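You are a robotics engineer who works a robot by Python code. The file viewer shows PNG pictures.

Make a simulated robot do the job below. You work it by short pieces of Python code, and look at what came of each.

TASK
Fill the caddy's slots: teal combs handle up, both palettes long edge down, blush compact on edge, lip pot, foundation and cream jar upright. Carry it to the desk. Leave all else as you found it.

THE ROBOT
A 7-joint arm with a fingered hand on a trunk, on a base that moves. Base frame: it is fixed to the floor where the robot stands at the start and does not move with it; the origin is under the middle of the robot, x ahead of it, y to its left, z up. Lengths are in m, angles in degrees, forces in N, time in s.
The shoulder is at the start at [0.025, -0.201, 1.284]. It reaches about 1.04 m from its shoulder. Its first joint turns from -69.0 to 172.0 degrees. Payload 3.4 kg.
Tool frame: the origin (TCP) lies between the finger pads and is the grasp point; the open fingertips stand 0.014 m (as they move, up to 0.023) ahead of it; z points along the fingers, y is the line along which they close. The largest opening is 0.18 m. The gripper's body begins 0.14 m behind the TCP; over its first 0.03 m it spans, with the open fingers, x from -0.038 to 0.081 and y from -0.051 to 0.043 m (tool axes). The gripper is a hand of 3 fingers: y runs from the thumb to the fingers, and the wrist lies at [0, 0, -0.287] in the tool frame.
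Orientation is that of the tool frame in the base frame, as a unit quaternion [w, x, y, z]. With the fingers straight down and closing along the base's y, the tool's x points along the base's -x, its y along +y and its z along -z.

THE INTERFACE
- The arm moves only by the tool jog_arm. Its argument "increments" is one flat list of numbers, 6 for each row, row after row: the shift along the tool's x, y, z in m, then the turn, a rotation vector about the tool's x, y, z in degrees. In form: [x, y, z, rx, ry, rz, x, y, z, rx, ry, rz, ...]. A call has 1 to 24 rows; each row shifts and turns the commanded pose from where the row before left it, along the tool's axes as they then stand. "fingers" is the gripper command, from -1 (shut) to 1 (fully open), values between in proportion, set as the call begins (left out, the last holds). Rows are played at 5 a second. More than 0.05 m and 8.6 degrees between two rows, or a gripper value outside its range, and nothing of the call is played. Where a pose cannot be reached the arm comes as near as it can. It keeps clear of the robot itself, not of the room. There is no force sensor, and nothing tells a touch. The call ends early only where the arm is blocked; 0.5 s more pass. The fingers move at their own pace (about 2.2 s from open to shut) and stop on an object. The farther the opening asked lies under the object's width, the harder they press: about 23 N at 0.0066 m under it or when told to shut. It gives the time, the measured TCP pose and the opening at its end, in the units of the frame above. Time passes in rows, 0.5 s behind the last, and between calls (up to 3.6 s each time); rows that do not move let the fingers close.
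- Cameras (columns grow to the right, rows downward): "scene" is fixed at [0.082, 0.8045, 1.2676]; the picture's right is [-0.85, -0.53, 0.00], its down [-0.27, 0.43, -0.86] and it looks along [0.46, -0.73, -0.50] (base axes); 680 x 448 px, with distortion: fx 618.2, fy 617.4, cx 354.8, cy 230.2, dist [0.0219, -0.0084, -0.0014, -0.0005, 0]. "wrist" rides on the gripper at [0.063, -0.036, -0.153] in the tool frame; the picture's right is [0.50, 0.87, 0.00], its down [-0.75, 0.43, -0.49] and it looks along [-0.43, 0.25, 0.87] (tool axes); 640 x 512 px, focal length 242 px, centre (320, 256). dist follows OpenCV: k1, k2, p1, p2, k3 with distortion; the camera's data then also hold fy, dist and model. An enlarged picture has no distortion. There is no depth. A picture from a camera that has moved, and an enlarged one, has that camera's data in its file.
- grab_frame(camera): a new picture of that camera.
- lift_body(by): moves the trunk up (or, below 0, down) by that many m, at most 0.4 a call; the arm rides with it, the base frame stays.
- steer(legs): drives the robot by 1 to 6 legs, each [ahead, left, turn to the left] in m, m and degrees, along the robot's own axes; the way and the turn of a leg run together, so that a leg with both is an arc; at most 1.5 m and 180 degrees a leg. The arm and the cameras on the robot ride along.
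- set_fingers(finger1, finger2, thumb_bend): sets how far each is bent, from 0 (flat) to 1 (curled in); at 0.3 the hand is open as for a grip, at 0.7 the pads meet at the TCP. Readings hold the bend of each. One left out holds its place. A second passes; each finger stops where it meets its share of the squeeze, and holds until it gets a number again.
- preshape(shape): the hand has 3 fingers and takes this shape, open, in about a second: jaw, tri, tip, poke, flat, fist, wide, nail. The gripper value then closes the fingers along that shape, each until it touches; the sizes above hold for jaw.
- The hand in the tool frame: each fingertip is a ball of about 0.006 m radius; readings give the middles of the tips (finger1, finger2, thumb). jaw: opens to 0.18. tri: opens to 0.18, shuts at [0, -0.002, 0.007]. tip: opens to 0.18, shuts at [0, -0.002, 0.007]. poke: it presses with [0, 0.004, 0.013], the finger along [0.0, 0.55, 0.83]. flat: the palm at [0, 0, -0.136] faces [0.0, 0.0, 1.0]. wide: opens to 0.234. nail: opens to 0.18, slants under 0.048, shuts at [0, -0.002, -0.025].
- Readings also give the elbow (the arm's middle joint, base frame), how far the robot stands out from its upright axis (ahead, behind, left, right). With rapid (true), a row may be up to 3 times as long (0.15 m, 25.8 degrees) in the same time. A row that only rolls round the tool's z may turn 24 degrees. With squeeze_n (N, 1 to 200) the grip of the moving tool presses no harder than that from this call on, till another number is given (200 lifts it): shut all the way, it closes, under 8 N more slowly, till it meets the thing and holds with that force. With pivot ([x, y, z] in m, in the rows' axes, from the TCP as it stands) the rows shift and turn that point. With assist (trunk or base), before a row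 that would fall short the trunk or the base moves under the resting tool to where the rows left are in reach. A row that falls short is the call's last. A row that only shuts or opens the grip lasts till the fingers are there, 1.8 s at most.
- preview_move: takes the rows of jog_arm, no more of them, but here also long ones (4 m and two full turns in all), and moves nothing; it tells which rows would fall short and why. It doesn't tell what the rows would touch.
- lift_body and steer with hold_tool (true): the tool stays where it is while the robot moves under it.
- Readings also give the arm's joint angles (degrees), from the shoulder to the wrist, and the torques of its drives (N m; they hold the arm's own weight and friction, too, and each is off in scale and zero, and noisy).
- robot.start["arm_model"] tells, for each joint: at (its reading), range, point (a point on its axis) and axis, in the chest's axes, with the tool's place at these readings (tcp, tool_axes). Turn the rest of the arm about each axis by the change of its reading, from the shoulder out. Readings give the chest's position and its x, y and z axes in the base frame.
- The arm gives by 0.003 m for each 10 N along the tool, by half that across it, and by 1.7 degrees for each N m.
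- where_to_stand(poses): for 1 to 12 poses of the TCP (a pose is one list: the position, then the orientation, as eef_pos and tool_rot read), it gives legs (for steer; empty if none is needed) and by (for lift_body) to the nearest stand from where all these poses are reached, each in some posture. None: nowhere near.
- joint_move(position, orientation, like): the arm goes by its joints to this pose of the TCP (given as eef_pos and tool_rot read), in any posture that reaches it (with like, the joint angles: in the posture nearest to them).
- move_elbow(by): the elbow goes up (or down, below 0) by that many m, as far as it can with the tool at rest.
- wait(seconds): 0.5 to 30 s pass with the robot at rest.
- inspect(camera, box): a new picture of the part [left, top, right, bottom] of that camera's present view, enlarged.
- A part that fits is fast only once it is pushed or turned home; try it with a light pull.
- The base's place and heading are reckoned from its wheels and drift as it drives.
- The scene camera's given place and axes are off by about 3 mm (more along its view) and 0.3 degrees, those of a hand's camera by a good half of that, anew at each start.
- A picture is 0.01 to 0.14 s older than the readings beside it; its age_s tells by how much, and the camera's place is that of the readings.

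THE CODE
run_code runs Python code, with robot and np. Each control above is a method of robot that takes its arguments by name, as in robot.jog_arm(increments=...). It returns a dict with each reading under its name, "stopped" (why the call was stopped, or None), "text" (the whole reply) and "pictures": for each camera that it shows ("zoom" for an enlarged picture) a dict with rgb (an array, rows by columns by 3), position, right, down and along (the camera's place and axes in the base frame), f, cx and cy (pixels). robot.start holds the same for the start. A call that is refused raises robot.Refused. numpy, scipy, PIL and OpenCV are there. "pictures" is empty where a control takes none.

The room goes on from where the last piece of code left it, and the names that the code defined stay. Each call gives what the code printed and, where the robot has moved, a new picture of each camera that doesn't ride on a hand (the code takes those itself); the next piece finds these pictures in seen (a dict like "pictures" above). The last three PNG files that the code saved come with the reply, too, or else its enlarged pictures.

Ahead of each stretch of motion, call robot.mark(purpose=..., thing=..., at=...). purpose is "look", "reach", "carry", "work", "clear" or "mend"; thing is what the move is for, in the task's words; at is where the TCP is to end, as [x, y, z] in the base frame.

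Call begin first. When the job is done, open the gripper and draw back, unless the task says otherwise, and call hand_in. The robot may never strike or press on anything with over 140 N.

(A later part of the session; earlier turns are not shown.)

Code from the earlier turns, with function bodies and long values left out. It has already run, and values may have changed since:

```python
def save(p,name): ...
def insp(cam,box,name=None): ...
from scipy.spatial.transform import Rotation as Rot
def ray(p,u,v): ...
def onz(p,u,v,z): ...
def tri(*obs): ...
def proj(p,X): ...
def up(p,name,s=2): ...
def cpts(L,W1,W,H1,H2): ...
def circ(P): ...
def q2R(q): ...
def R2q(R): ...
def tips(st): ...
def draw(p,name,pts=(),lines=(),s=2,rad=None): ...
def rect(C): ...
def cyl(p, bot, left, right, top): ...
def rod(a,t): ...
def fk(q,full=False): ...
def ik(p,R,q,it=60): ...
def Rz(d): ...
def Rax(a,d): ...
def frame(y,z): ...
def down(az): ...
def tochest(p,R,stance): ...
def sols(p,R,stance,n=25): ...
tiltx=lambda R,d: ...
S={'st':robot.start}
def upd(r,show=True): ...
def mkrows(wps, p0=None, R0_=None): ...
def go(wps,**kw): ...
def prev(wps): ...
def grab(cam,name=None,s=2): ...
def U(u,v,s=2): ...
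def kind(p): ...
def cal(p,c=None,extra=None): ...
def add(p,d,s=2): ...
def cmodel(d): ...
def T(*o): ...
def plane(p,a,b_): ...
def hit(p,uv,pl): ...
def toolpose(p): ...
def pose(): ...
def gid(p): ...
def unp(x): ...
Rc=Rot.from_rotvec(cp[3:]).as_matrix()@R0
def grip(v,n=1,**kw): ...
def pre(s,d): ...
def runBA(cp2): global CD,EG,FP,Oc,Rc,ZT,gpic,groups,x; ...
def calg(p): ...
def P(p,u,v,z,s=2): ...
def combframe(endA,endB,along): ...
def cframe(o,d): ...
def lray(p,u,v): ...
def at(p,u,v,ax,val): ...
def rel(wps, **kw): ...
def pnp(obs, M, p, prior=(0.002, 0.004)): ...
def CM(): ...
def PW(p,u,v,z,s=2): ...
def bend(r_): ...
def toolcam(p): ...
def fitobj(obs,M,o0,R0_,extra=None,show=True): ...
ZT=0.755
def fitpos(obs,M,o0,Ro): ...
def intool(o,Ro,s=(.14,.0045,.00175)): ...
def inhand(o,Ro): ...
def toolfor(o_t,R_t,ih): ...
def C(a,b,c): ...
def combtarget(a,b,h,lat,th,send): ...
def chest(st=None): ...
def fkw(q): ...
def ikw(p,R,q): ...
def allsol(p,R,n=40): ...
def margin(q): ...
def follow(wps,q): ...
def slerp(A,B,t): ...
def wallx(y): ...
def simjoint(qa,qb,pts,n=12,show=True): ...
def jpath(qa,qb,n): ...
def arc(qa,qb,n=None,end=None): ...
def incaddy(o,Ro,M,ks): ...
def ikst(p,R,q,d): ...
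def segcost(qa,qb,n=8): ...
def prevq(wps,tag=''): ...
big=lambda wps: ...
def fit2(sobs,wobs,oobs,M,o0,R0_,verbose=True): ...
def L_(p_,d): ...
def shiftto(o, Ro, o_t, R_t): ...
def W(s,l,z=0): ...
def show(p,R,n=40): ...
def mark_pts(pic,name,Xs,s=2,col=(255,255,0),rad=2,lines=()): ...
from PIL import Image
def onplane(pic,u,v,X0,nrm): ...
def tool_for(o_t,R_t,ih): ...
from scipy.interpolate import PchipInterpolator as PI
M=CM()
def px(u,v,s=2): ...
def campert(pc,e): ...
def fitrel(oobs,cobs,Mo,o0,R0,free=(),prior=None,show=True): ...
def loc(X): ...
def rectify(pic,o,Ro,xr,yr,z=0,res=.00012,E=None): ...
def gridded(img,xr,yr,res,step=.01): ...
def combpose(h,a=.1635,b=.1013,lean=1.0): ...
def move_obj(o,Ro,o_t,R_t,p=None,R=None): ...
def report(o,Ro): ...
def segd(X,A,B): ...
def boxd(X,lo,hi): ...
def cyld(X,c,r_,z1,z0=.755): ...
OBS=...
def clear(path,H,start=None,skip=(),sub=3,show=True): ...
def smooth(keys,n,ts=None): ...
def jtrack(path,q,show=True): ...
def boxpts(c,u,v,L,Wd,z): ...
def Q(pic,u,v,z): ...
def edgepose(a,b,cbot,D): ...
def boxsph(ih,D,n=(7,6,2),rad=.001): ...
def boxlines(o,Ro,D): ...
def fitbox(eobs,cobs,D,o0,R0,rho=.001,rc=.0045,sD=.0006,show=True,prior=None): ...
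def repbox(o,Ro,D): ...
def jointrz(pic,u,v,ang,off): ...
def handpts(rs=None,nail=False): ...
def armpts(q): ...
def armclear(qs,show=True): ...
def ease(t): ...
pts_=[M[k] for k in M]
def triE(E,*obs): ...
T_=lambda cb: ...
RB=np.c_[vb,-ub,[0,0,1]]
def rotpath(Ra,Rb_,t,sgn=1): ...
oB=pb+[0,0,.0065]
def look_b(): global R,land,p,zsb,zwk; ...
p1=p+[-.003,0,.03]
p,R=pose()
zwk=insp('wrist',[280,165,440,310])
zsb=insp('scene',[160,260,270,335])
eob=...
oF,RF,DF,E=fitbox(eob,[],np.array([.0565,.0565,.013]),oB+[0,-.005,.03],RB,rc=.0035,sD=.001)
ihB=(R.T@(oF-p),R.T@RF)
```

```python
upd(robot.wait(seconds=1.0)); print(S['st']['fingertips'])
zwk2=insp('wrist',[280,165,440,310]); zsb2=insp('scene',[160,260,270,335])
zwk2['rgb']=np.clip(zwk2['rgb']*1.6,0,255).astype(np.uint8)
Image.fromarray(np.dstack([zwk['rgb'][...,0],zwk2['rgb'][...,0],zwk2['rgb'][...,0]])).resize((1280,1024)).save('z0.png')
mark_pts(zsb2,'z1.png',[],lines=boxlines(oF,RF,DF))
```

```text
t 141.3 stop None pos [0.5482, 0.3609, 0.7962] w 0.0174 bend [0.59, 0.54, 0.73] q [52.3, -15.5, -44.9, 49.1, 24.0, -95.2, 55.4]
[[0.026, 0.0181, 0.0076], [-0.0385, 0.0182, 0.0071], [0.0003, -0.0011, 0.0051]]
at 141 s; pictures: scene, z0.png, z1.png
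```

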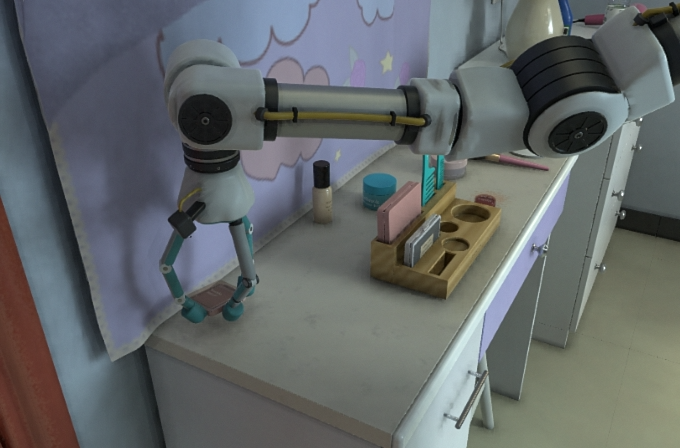

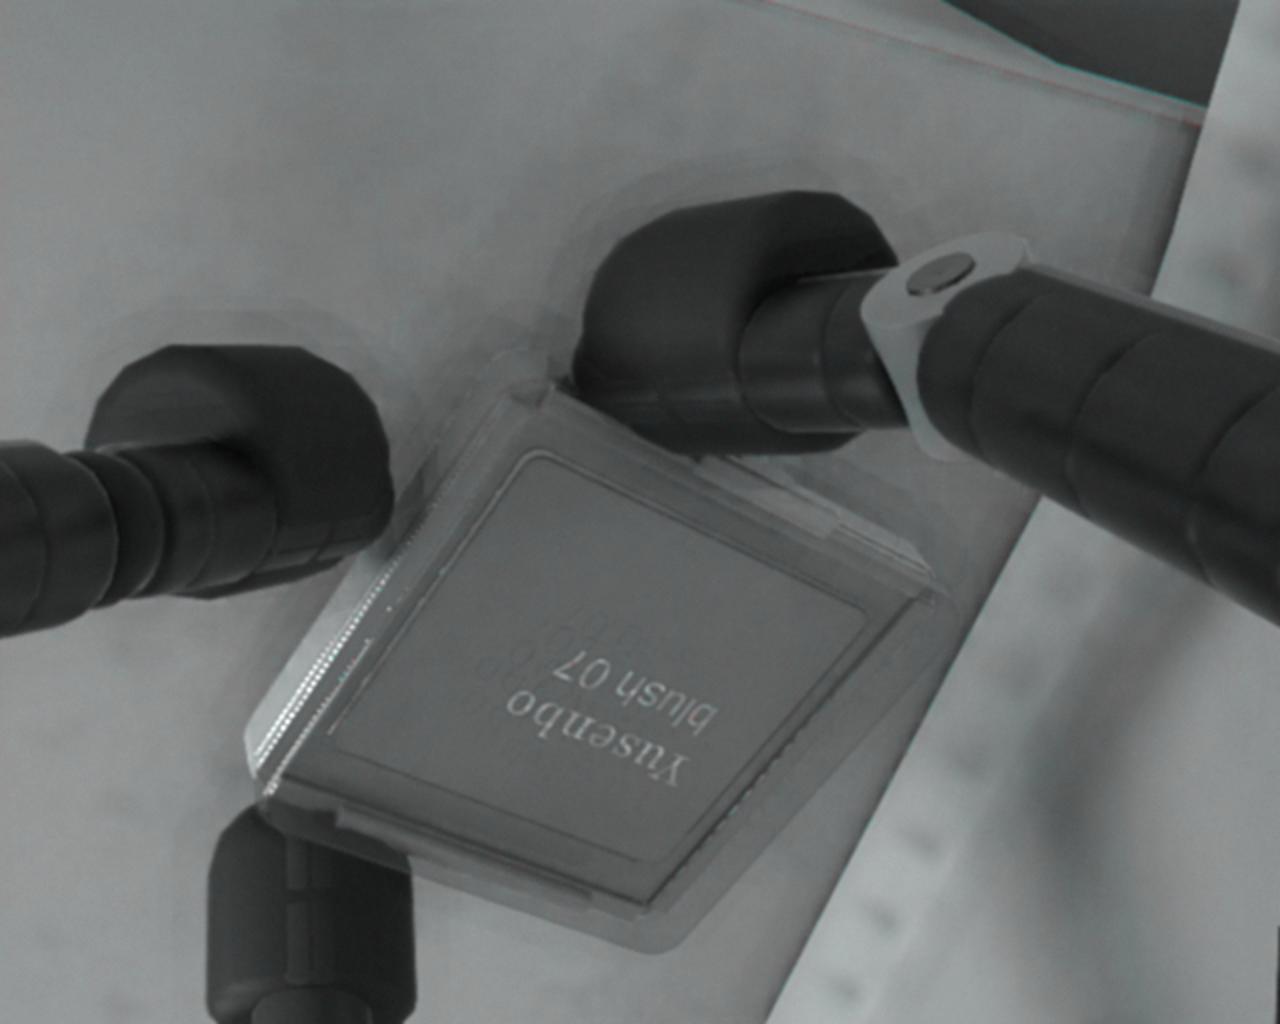

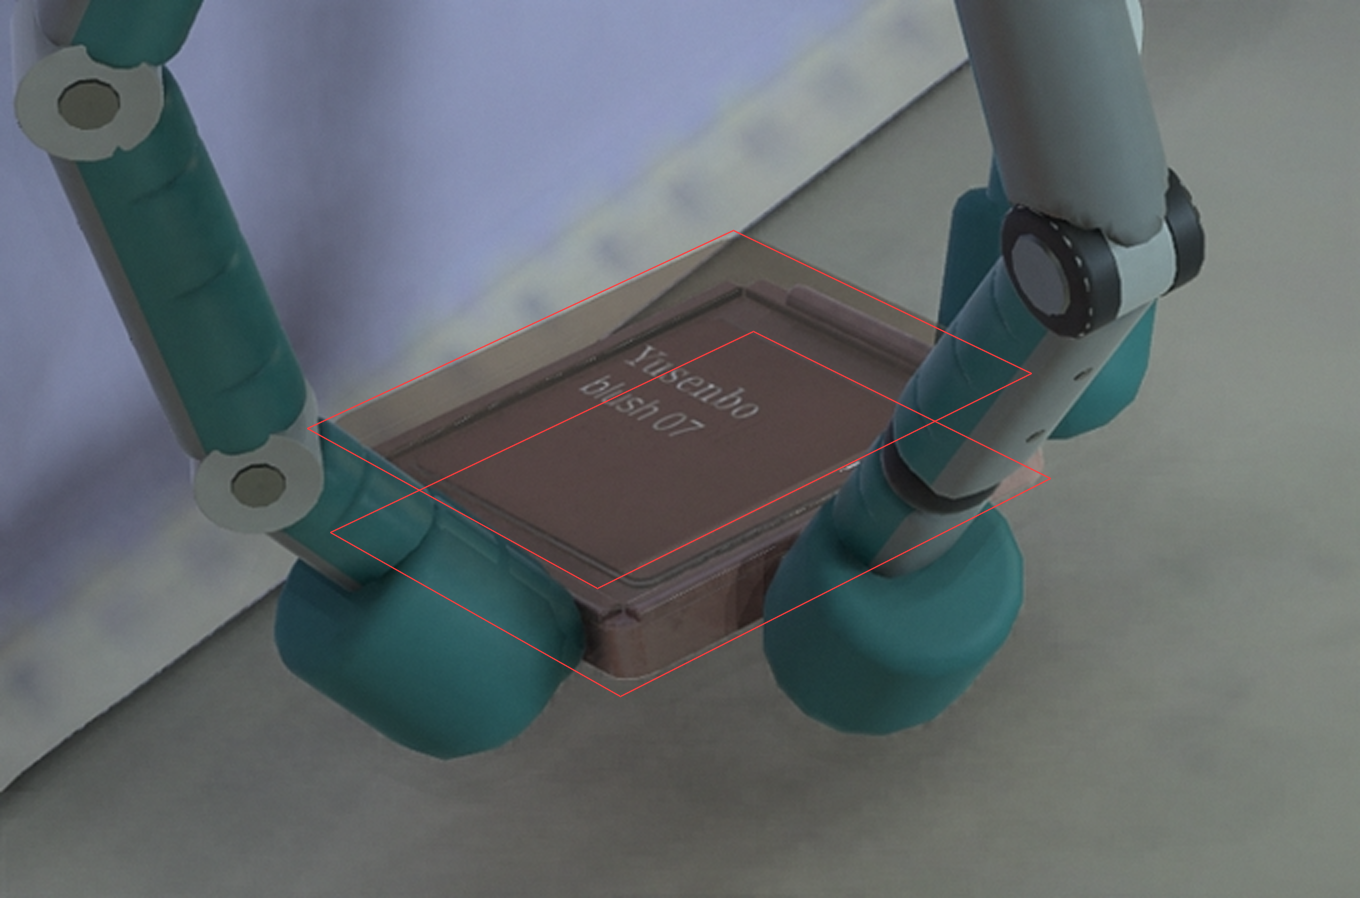

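```python
p,R=pose(); qn=np.array(S['st']['joint angles']); DB=DF.copy()
del OBS['blush']
HB=np.vstack([handpts([.031,.043,.001]),boxsph(ihB,DB,n=(5,5,2))])
ph,Rh=tool_for(*edgepose(.0375,.0225,.0315+.015,DB),ihB); print(ph,Rh)
f=PI([0,.22,.52,.8,1],np.array([p,[.505,.33,.83],[.425,.255,.87],[.368,.175,.885],ph]))
n=24
def ease(t,k=.04): return t-k*np.sin(2*np.pi*t)
A=[(f(ease((i+1)/n)),rotpath(R,Rh,min(1,ease((i+1)/n)*1.04),-1),.05,14) for i in range(n)]
rows=np.array(mkrows(A)); print(len(rows),np.linalg.norm(rows[:,3:],axis=1).max(),np.linalg.norm(rows[:,:3],axis=1).max())
qs=jtrack(A,qn); res=clear(A,HB); armclear(qs); prevq(A)
```

```text
[0.366 0.103 0.868] [[ 0.081 -0.177  0.981]
 [-0.997 -0.02   0.078]
 [ 0.006 -0.984 -0.178]]
24 11.399572264799303 0.021197599879175345
[0.543 0.357 0.802] [ 49. -13. -46.  56.  23. -96.  51.] 0 dq 7
[0.537 0.354 0.807] [ 47. -10. -48.  64.  22. -97.  47.] 0 dq 7
[0.531 0.349 0.812] [ 45.  -8. -50.  70.  21. -98.  42.] 0 dq 7
[0.524 0.344 0.817] [ 43.  -5. -52.  77.  20. -98.  37.] 0 dq 6
[0.516 0.338 0.823] [ 41.  -2. -54.  83.  19. -98.  32.] 0 dq 6
[0.507 0.332 0.829] [ 40.   2. -57.  89.  18. -98.  27.] 0 dq 6
[0.497 0.324 0.835] [ 39.   5. -60.  95.  17. -97.  22.] 0 dq 6
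[0.485 0.314 0.842] [ 39.   9. -64. 101.  15. -97.  16.] 0 dq 6
[0.472 0.302 0.849] [ 39.  14. -68. 107.  13. -96.  11.] 0 dq 6
[0.458 0.289 0.856] [ 39.  18. -72. 113.  10. -95.   5.] 0 dq 6
[0.443 0.275 0.863] [ 40.  23. -77. 118.   6. -93.  -0.] 0 dq 6
[0.43  0.26  0.868] [ 40.  27. -83. 122.   1. -92.  -6.] 0 dq 6
[0.417 0.246 0.872] [ 42.  31. -88. 125.  -5. -91. -12.] 0 dq 6
[0.404 0.233 0.876] [ 43.  34. -94. 127. -12. -90. -17.] 0 dq 6
[0.391 0.219 0.88 ] [  44.   37. -100.  129.  -18.  -90.  -23.] 0 dq 7
[0.38  0.205 0.882] [  45.   39. -105.  129.  -25.  -90.  -28.] 0 dq 7
[0.372 0.191 0.884] [  46.   41. -110.  129.  -31.  -90.  -34.] 0 dq 6
[0.368 0.178 0.885] [  47.   43. -114.  128.  -36.  -90.  -39.] 0 dq 5
[0.368 0.165 0.884] [  48.   45. -117.  126.  -41.  -90.  -43.] 0 dq 5
[0.367 0.152 0.883] [  49.   46. -120.  124.  -45.  -90.  -47.] 0 dq 4
[0.367 0.14  0.88 ] [  50.   47. -123.  122.  -49.  -90.  -51.] 0 dq 4
[0.367 0.127 0.876] [  50.   47. -125.  119.  -52.  -91.  -54.] 0 dq 3
[0.366 0.115 0.872] [  51.   48. -127.  117.  -55.  -91.  -56.] 0 dq 3
[0.366 0.103 0.868] [  51.   49. -128.  116.  -55.  -90.  -55.] 0 dq 2
{'front': (14, 23, 69), 'back': (51, 22, 62), 'wall': (21, 0, 69), 'table': (27, 0, 60), 'pink': (53, 20, 53), 'navy': (26, 22, 72)}
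arm {'wall': (58, 0, 11)}
 24 rows: every row is in reach
at 141 s; pictures: scene
```

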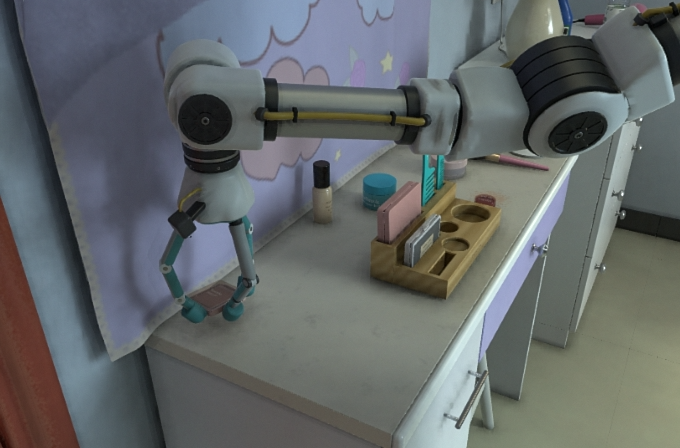

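```python
go(A,rapid=True)
print(S['st']['fingertips'])
p,R=pose(); o_,R_=p+R@ihB[0],R@ihB[1]
sh=[M[k] for k in ('sh_nf','sh_nb','sh_fb','sh_ff','sh_nf')]
zs1=insp('scene',[400,215,490,290]); zw1=insp('wrist',[280,180,480,370])
zw1['rgb']=np.clip(zw1['rgb']*1.6,0,255).astype(np.uint8)
mark_pts(zs1,'z0.png',pts_); mark_pts(zw1,'z1.png',pts_); mark_pts(zs1,'z2.png',[],lines=boxlines(o_,R_,DB)+[sh])
```

```text
t 146.7 stop None pos [0.366, 0.1029, 0.8683] w 0.0171 bend [0.59, 0.54, 0.73] q [48.3, 49.8, -124.1, 116.6, -56.1, -88.7, -56.4]
  err mm [-1.119 -1.443 -1.471] deg [-0.017  0.07  -0.134]
[[0.026, 0.0181, 0.0076], [-0.0385, 0.0182, 0.0071], [0.0003, -0.0011, 0.0051]]
at 147 s; pictures: scene, z0.png, z1.png, z2.png
```

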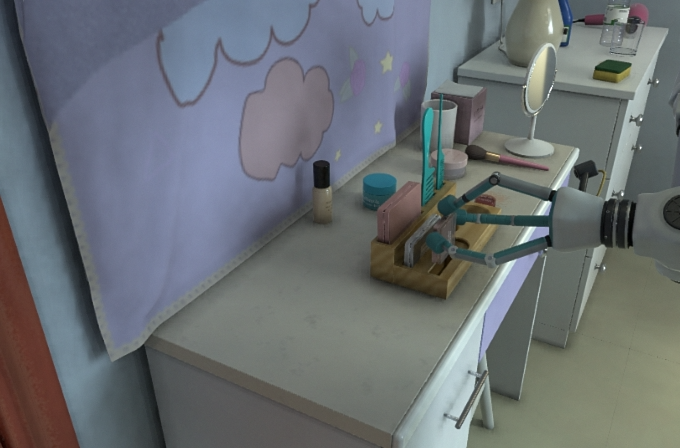

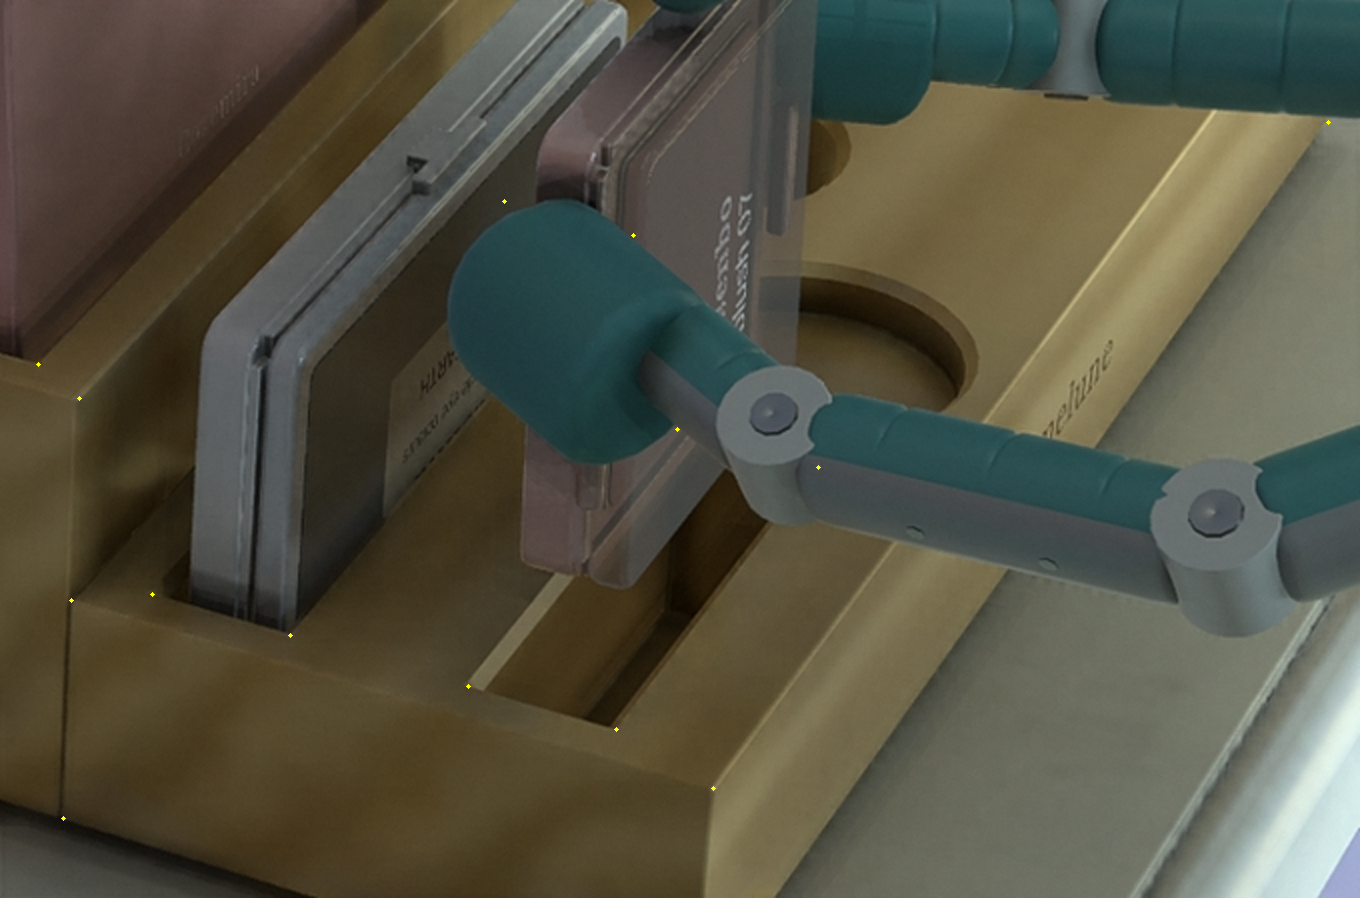

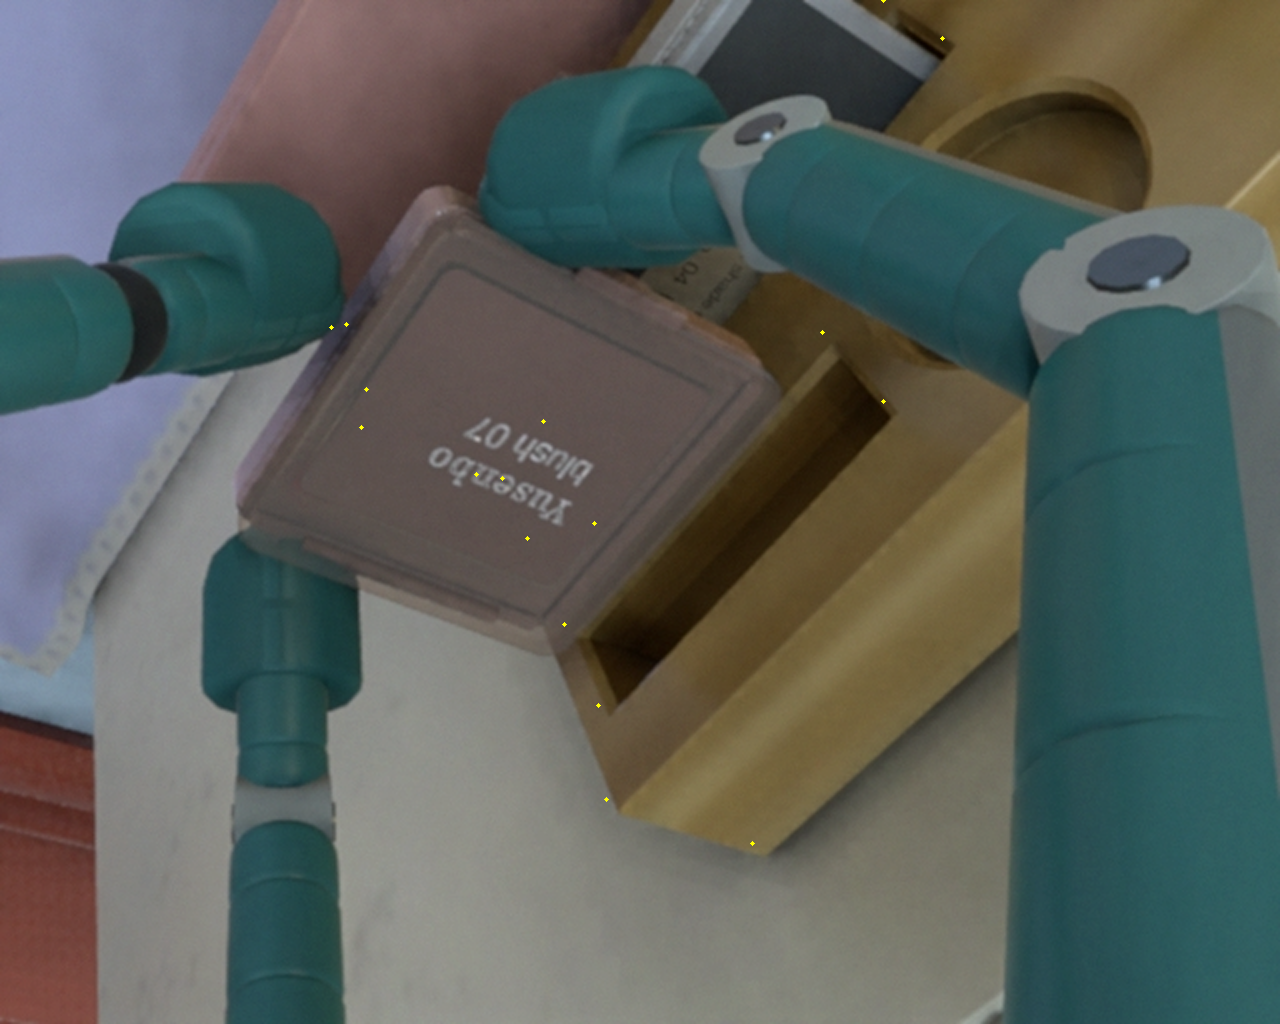

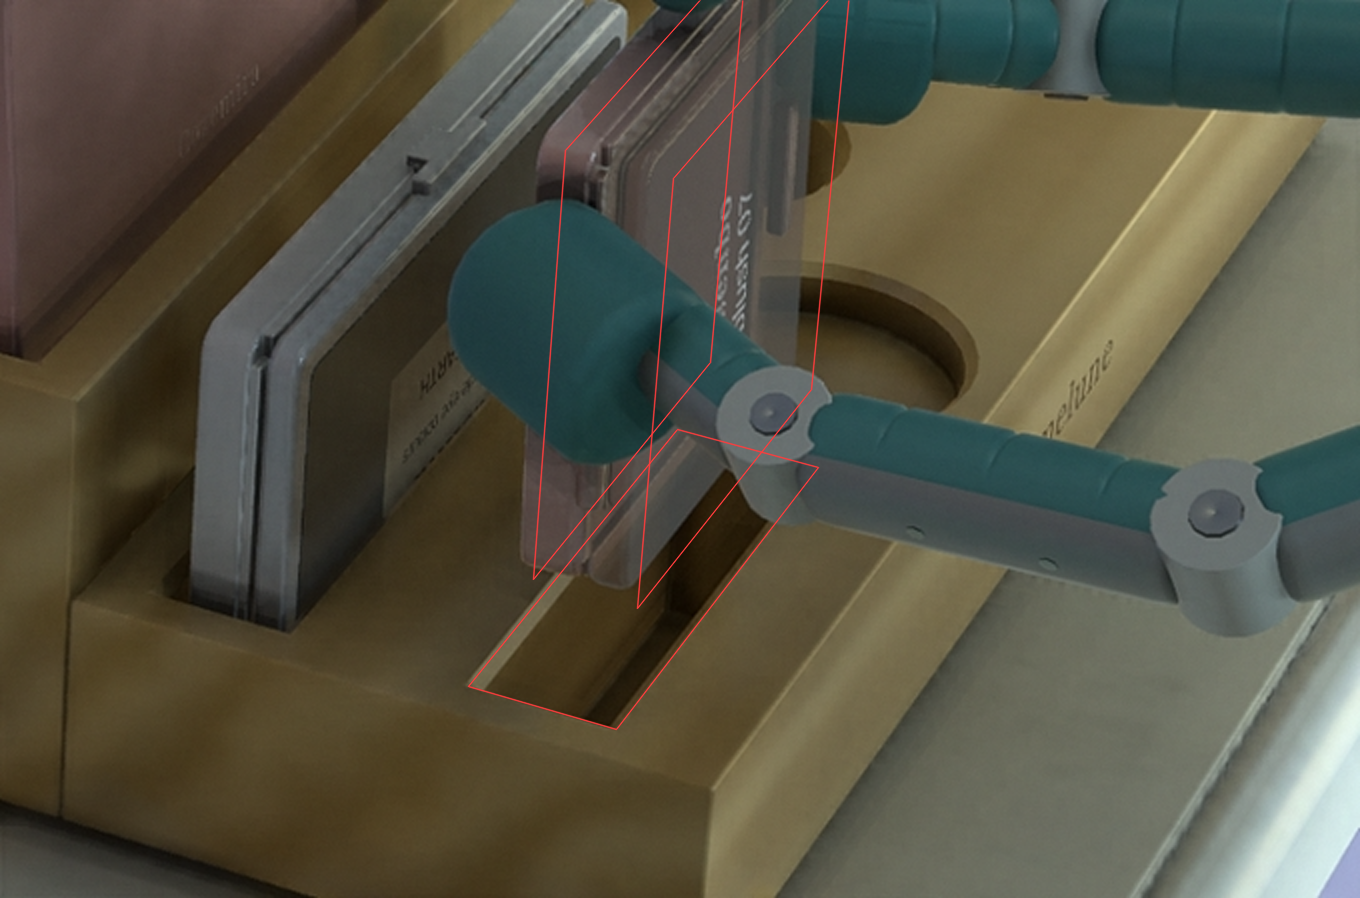

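```python
eob=[(zs1,[('x-z-','s',[(538,175),(526,440),(521,550)]),('y+z-','s',[(555,122),(650,18)]),('y-z+','s',[(640,577),(720,474)]),('x+z+','s',[(814,20),(806,160),(797,350)]),('x-y-','s',[(535,569),(612,587)])]),
     (zw1,[('y-z+','s',[(768,417),(585,632)]),('x-z+','s',[(365,591),(535,652)]),('y+z-','s',[(418,200),(350,293),(245,468)]),('x+z-','s',[(700,318),(745,344)])])]
cob=[(zw1,{'sh_fb':(834,343),'sh_ff':(897,413),'sh_nb':(576,637),'sh_nf':(611,717),'nft':(620,811),'nfb':(768,856),'lo_ff':(955,47)}),
     (zs1,{'sh_nb':(468,686),'sh_nf':(616,730),'nft':(712,789),'nm1':(70,601),'nm2':(77,400),'lo_nf':(290,636)})]
oF,RF,DF,E=fitbox(eob,cob,DB,o_,R_,rc=.003,sD=.0008)
repbox(oF,RF,DF); repbox(o_,R_,DB)
mark_pts(zs1,'z2.png',[],lines=boxlines(oF,RF,DF)+[sh])
```

```text
s x-z- s [np.float64(-0.23), np.float64(0.03), np.float64(0.14)]
s y+z- s [np.float64(0.27), np.float64(-0.11)]
s y-z+ s [np.float64(-0.07), np.float64(-0.01)]
s x+z+ s [np.float64(-0.07), np.float64(-0.07), np.float64(0.16)]
s x-y- s [np.float64(0.06), np.float64(-0.11)]
w y-z+ s [np.float64(-0.09), np.float64(0.22)]
w x-z+ s [np.float64(0.01), np.float64(-0.02)]
w y+z- s [np.float64(-0.33), np.float64(0.58), np.float64(-0.33)]
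w x+z- s [np.float64(0.17), np.float64(-0.23)]
w sh_fb [ 0.17 -0.05]
w sh_ff [0.05 0.01]
w sh_nb [ 0.11 -0.25]
w sh_nf [0.14 0.04]
w nft [-0.03  0.25]
w nfb [-0.21 -0.  ]
w lo_ff [-0.14  0.11]
s sh_nb [-0.07  0.11]
s sh_nf [-0.15 -0.02]
s nft [ 0.06 -0.05]
s nm1 [ 0.05 -0.05]
s nm2 [ 0.15 -0.15]
s lo_nf [-0.13 -0.03]
D [55.216 57.419 13.272] sd pos [0.195 0.225 0.217] sd rot [0.418 0.343 0.392]
bottom near [11.  22.8 45.4]
bottom far [66.2 23.  46. ]
top near [ 10.4  24.5 102.8]
top far [ 65.6  24.7 103.4]
rot off (a,b,c) deg [-1.727 -0.585  0.194]
bottom near [11.1 21.3 45. ]
bottom far [66.7 21.2 45. ]
top near [ 11.1  21.4 102.3]
top far [ 66.7  21.2 102.3]
rot off (a,b,c) deg [-0.071 -0.012 -0.134]
at 147 s; pictures: z2.png
```

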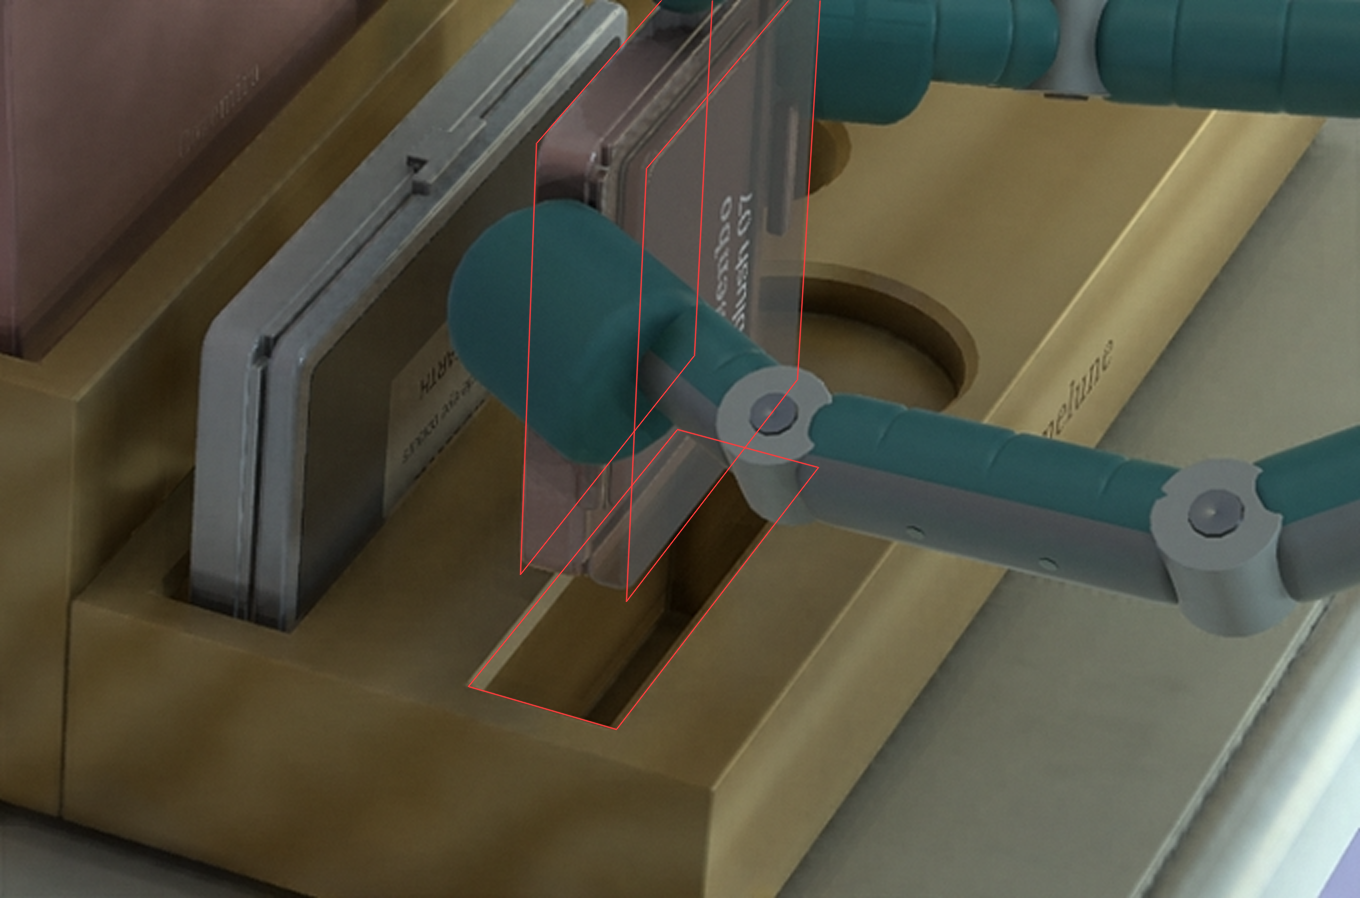

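```python
X=onplane(zs1,*px(667,612),C(.0695,0,0),Rc[:,0]); print('floor corner',loc(X)*1000)
fl=loc(X)[2]
p,R=pose()
ihB3=(R.T@(oF-p),R.T@RF)
T_=lambda cb:tool_for(*edgepose(.0378,.02355,cb,DF),ihB3)
path=[(*T_(.0315+.005),.005,2),(*T_(.0315-.007),.006,2),(*T_(fl+.008),.007,2),(*T_(fl+.0025),.004,2)]
res=clear(path,handpts([.031,.043,.001]))
if res['front'][0]>.001 and 0<fl<.012:
    go(path)
    print(S['st']['fingertips'])
    p,R=pose(); o_,R_=p+R@ihB3[0],R@ihB3[1]
    zsk=insp('scene',[385,205,505,300]); zwk=insp('wrist',[280,140,560,400])
    mark_pts(zsk,'z0.png',[],lines=boxlines(o_,R_,DF)[:1]+[sh]); mark_pts(zwk,'z1.png',[],lines=boxlines(o_,R_,DF)[:1]+[sh])
```

```text
floor corner [69.5   31.376  5.962]
{'front': (9, 3, 32), 'back': (49, 3, 53), 'table': (41, 3, 29), 'pink': (57, 0, 53), 'navy': (24, 3, 53)}
t 148.8 stop None pos [0.3637, 0.1037, 0.8297] w 0.0171 bend [0.59, 0.54, 0.73] q [44.7, 46.8, -123.6, 108.5, -58.8, -89.0, -51.2]
  err mm [-0.443  0.252  0.866] deg [ 0.044 -0.087  0.265]
[[0.026, 0.0181, 0.0076], [-0.0385, 0.0182, 0.0071], [0.0003, -0.0011, 0.0051]]
at 149 s; pictures: scene, z0.png, z1.png
```

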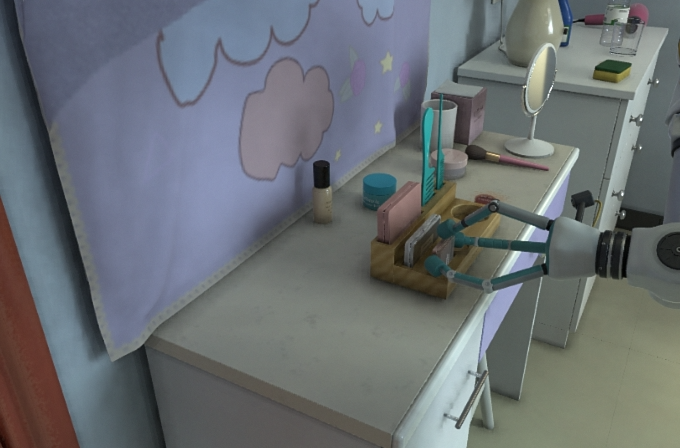

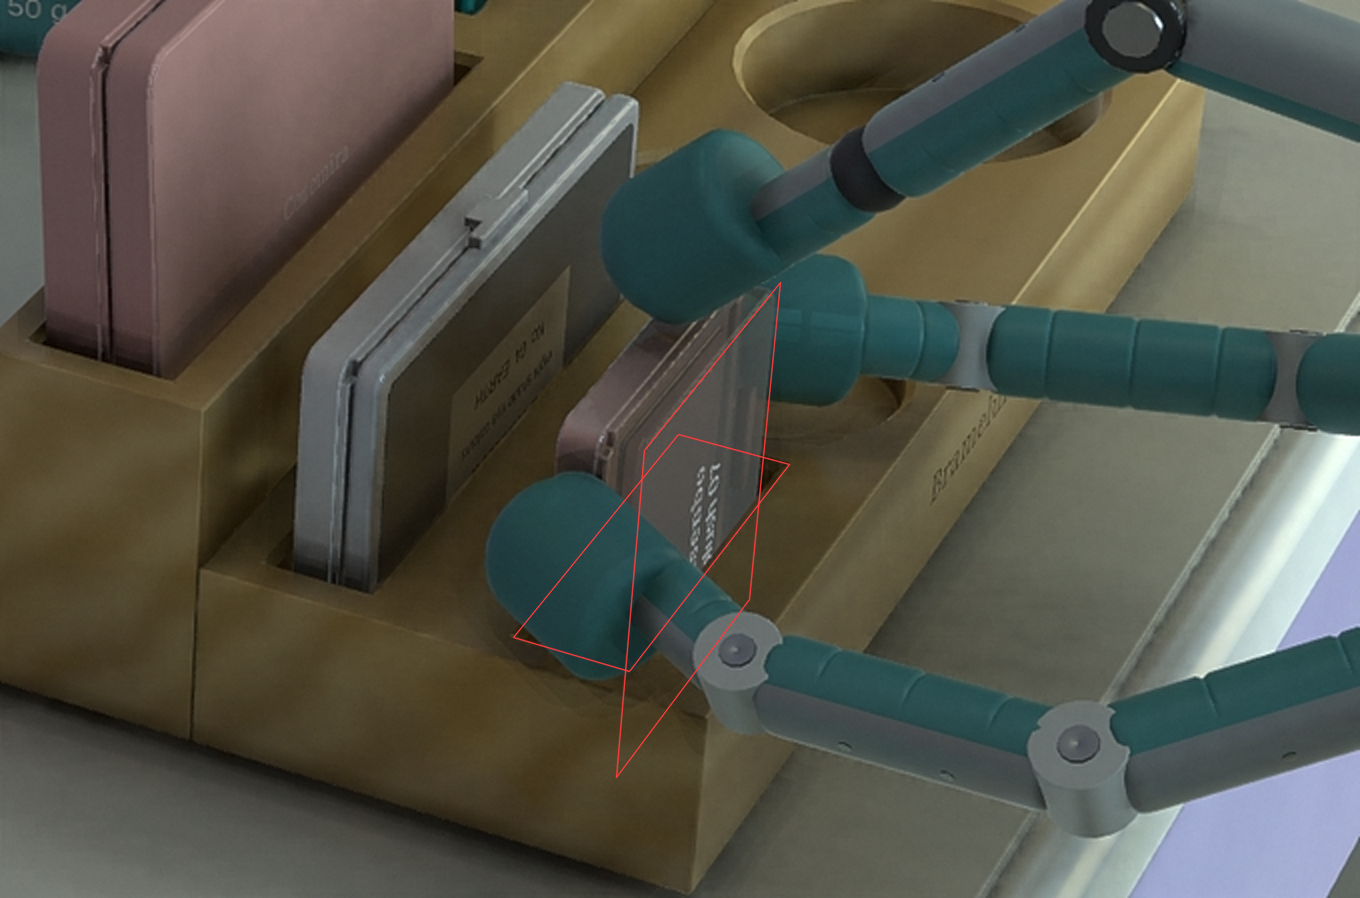

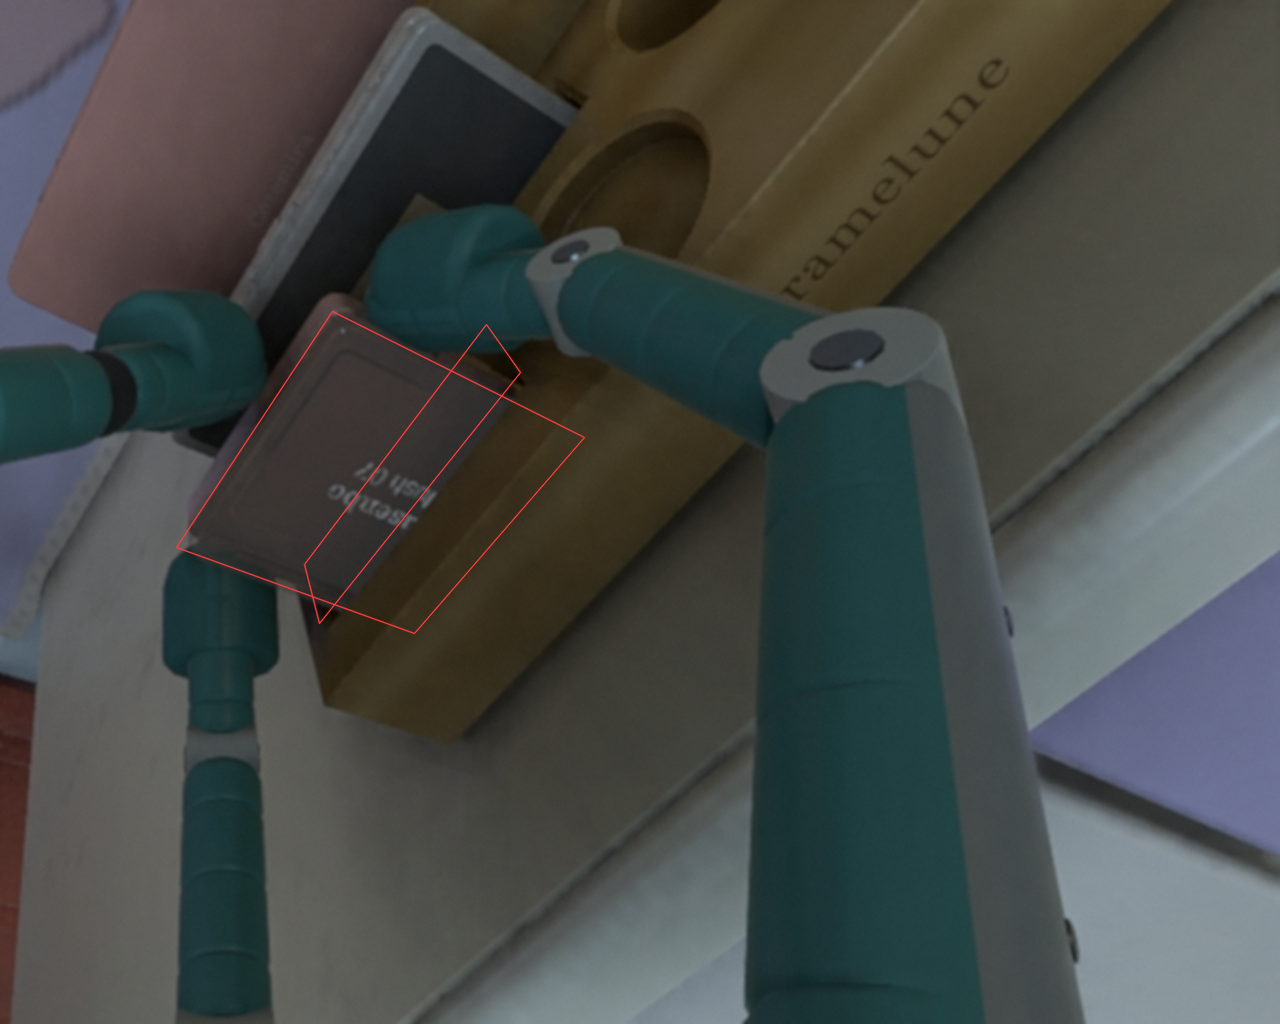

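```python
p,R=pose(); pw1=p-.05*R[:,2]+[0,0,.015]
robot.mark(purpose='clear',thing='blush compact',at=[float(x) for x in pw1])
upd(robot.set_fingers(finger1=.555,finger2=.51,thumb_bend=.68)); print(S['st']['fingertips'])
zsk=insp('scene',[385,195,515,300],'z0.png')
OBS['blush']=lambda X:boxd(X,[.008,.016,.03],[.068,.031,.0635])
for phi in (122,126,130,134,138):
    Rl=down(phi); pl=C(.0969,.0257,.025+.011+.007)
    print(phi,end=' '); r_=clear([(pl,Rl)],handpts([.029]*3),start=(pl+[0,0,.05],Rl))
pl0=np.array([.401,-.146,.773]); r_=clear([(pl0,down(130))],handpts([.031]*3),start=(pl0+[0,0,.06],down(130)))
ss=show(pl0,down(130))
```

```text
t 149.9 stop None pos [0.3637, 0.1037, 0.8296] w 0.0319 bend [0.55, 0.51, 0.68] q [44.8, 46.9, -123.6, 108.5, -58.8, -88.9, -51.2]
[[0.0354, 0.0191, 0.0066], [-0.0426, 0.0255, 0.0088], [0.0006, -0.0101, 0.0072]]
122 {'front': (-2, 0, 35), 'back': (25, 0, 29), 'tail': (53, 0, 41), 'wide': (32, 0, 41), 'table': (32, 0, 17), 'pink': (22, 0, 23), 'navy': (-1, 0, 29), 'blush': (4, 0, 35)}
126 {'front': (-2, 0, 35), 'back': (24, 0, 47), 'tail': (53, 0, 41), 'wide': (28, 0, 41), 'table': (32, 0, 17), 'pink': (26, 0, 23), 'navy': (1, 0, 29), 'blush': (2, 0, 35)}
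130 {'front': (-2, 0, 35), 'back': (21, 0, 47), 'tail': (53, 0, 41), 'wide': (24, 0, 41), 'table': (32, 0, 17), 'pink': (29, 0, 41), 'navy': (4, 0, 29), 'blush': (0, 0, 35)}
134 {'front': (-2, 0, 35), 'back': (19, 0, 47), 'tail': (53, 0, 41), 'wide': (20, 0, 41), 'table': (32, 0, 17), 'pink': (25, 0, 41), 'navy': (7, 0, 29), 'blush': (-2, 0, 35)}
138 {'front': (-2, 0, 35), 'back': (17, 0, 47), 'tail': (54, 0, 41), 'wide': (17, 0, 41), 'table': (32, 0, 17), 'pink': (21, 0, 41), 'navy': (6, 0, 52), 'blush': (-4, 0, 35)}
{'front': (5, 0, 31), 'back': (10, 0, 27), 'tail': (21, 0, 23), 'wide': (47, 0, 23), 'table': (5, 0, 17), 'lip': (5, 0, 53)}
[  78.   63. -105.   82.  -93.   62.   70.] 42
[  80.   65. -111.  104.   76.  -62.  -86.] 36
[ 24.  52. -34. 103.  55. -93. -99.] 22
[  91.   62. -125.  104.   80.  -56.  -85.] 22
[  24.   51.  -33.  103.   54.  -93. -100.] 22
[  23.   48.  -18.   84. -130.   95.   58.] 20
[  31.   -9.   31.   89.  -24. -110. -163.] 5
[  31.   -8.   31.   89.  -23. -110. -163.] 5
[ 45. -21.  68. 102. 132.  99. -19.] 2
[  99.  -10.  140.   82. -109.  -44.  170.] 2
[ 27.  -4.  43.  98. 157. 113.   2.] 2
[ 46. -21.  70. 102. 130.  98. -20.] 2
at 150 s; pictures: scene, z0.png
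```

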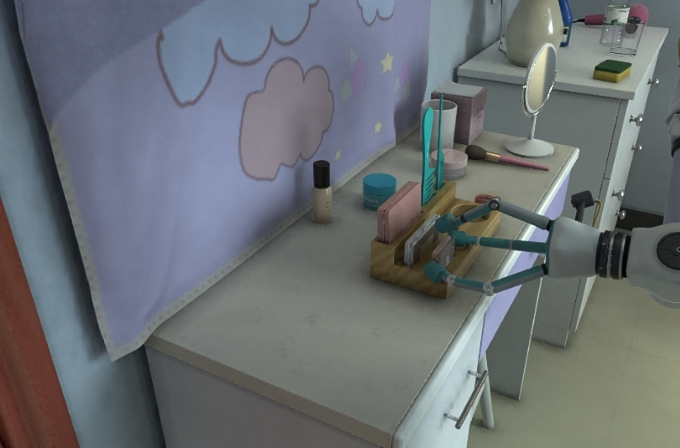

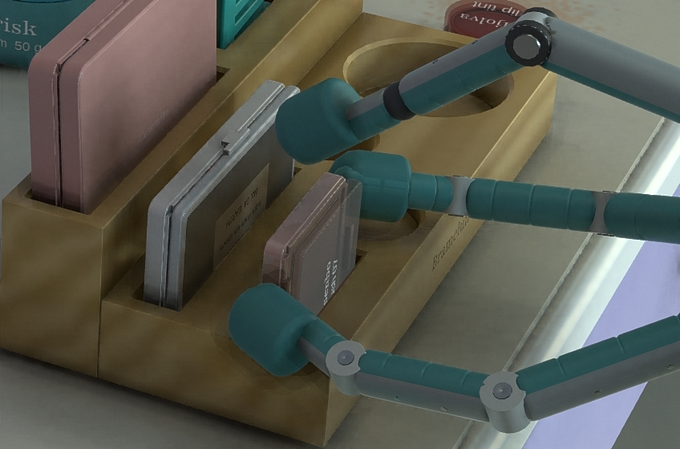

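```python
Rl=down(127); hov=np.array([.401,-.146,.812])
qa=ikw(pw1,R,np.array(S['st']['joint angles']))[0]
f=PI([0,.3,.65,1],np.array([pw1,[.318,.03,.885],[.355,-.09,.875],hov]))
n=15
A=[(f(ease((i+1)/n)),slerp(R,Rl,ease((i+1)/n)),.05,8.6) for i in range(n)]
print(len(mkrows(A,pw1,R)))
qs=jtrack(A,qa); armclear(qs)
r_=clear([(pw1,R)],handpts([.096]*3),start=(pw1,R)); r_=clear(A[:5],handpts([.09]*3),start=(pw1,R)); r_=clear(A[5:],handpts([.055]*3),start=A[4][:2])
prevq([(pw1,R,.025,8)]+A)
```

```text
15
[0.314 0.089 0.861] [  43.   52. -125.  120.  -59.  -93.  -55.] 0 dq 5
[0.315 0.078 0.869] [  44.   54. -124.  125.  -55.  -93.  -56.] 0 dq 5
[0.315 0.065 0.876] [  45.   57. -123.  130.  -49.  -92.  -56.] 0 dq 5
[0.317 0.049 0.882] [  46.   60. -121.  135.  -43.  -90.  -56.] 0 dq 7
[0.318 0.03  0.885] [  48.   64. -119.  139.  -35.  -88.  -56.] 0 dq 8
[0.322 0.005 0.884] [  51.   68. -116.  142.  -25.  -84.  -55.] 0 dq 10
[ 0.33  -0.026  0.883] [  55.   74. -113.  144.  -12.  -78.  -56.] 0 dq 13
[ 0.341 -0.058  0.88 ] [  60.   78. -110.  143.    3.  -72.  -59.] 0 dq 15
[ 0.352 -0.084  0.876] [  65.   80. -106.  141.   19.  -69.  -64.] 0 dq 16
[ 0.361 -0.101  0.871] [  69.   80. -103.  137.   33.  -68.  -68.] 0 dq 14
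[ 0.37  -0.115  0.862] [  72.   78. -101.  132.   45.  -68.  -72.] 0 dq 12
[ 0.379 -0.127  0.85 ] [  73.   76. -100.  126.   55.  -68.  -75.] 0 dq 10
[ 0.386 -0.135  0.837] [ 74.  73. -99. 120.  63. -68. -78.] 0 dq 8
[ 0.394 -0.142  0.825] [ 75.  71. -99. 114.  70. -69. -81.] 0 dq 7
[ 0.401 -0.146  0.812] [ 75.  68. -98. 107.  76. -70. -84.] 0 dq 6
arm {}
{'front': (26, 0, 17), 'table': (42, 0, 17), 'blush': (60, 0, 35)}
{'front': (30, 0, 17), 'table': (47, 0, 17), 'blush': (45, 3, 35)}
{'front': (10, 9, 35), 'back': (6, 9, 33), 'tail': (18, 9, 26), 'wide': (42, 9, 23), 'table': (43, 9, 53), 'lip': (40, 9, 53), 'blush': (54, 0, 35)}
 18 rows: every row is in reach
at 150 s; pictures: scene
```

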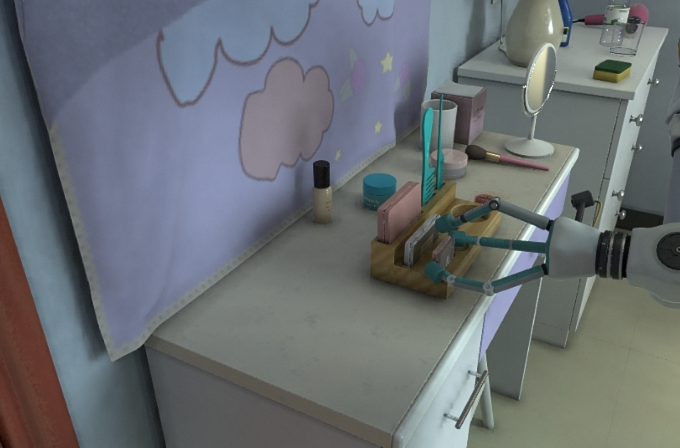

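```python
f=PI([0,.3,.65,1],np.array([pw1,[.338,.03,.878],[.378,-.095,.862],hov]))
A=[(f(ease((i+1)/n)),slerp(R,Rl,ease((i+1)/n)),.05,8.6) for i in range(n)]
qs=jtrack(A,qa,show=False); print(np.max(np.array(qs)[:,3])); armclear(qs)
r1=clear(A[:5],handpts([.09]*3),start=(pw1,R)); r2=clear(A[5:9],handpts([.065]*3),start=A[4][:2]); r3=clear(A[9:],handpts([.035]*3),start=A[8][:2])
if min(v[0] for r_ in (r1,r2,r3) for v in r_.values())>.008:
    go([(pw1,R,.025,8)])
    robot.mark(purpose='reach',thing='lip pot',at=[.401,-.146,.777])
    upd(robot.preshape(shape='tri'))
    go(A,fingers=-0.44); print(S['st']['fingertips'])
    pw=grab('wrist','w0.png'); zw1=insp('wrist',[270,180,370,270]); zs1=insp('scene',[455,175,515,215])
    zw1['rgb']=np.clip(zw1['rgb']*1.6,0,255).astype(np.uint8)
    def cyllines(c,r_,zs_): return [[np.array([c[0]+r_*np.cos(t),c[1]+r_*np.sin(t),z]) for t in np.linspace(0,2*np.pi,40)] for z in zs_]
    mark_pts(zw1,'z0.png',[],lines=cyllines((.401,-.146),.01875,(ZT,ZT+.019))); mark_pts(zs1,'z1.png',[],lines=cyllines((.401,-.146),.01875,(ZT,ZT+.019)))
```

```text
139.75622767620436
arm {}
{'front': (28, 0, 17), 'wide': (53, 4, 53), 'table': (46, 0, 17), 'blush': (29, 4, 35)}
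{'front': (48, 3, 17), 'back': (52, 3, 35), 'tail': (40, 2, 53), 'wide': (53, 1, 53), 'navy': (45, 2, 35), 'blush': (33, 0, 35)}
{'front': (20, 5, 35), 'back': (18, 5, 32), 'tail': (23, 5, 26), 'wide': (47, 5, 23), 'table': (43, 5, 53), 'lip': (27, 5, 53)}
t 151.1 stop None pos [0.3165, 0.0983, 0.8521] w 0.0317 bend [0.55, 0.51, 0.68] q [39.7, 50.3, -122.3, 115.0, -64.1, -92.0, -55.7]
  err mm [ 1.455 -0.608 -0.575] deg [-0.029  0.066 -0.099]
t 152.0 stop None pos [0.3161, 0.0986, 0.8521] w 0.1777 bend [0.3, 0.3, 0.31] q [39.6, 50.2, -122.3, 114.9, -64.2, -92.1, -55.6]
t 155.7 stop None pos [0.3976, -0.1445, 0.8125] w 0.0511 bend [0.59, 0.59, 0.59] q [71.7, 68.4, -94.5, 109.0, 75.0, -71.2, -83.2]
  err mm [-1.779  1.362  1.033] deg [ 0.119 -0.187 -0.199]
[[0.0283, 0.0153, 0.0068], [-0.0265, 0.0151, 0.0069], [-0.0004, -0.0317, 0.0067]]
at 156 s; pictures: scene, w0.png, z0.png, z1.png
```

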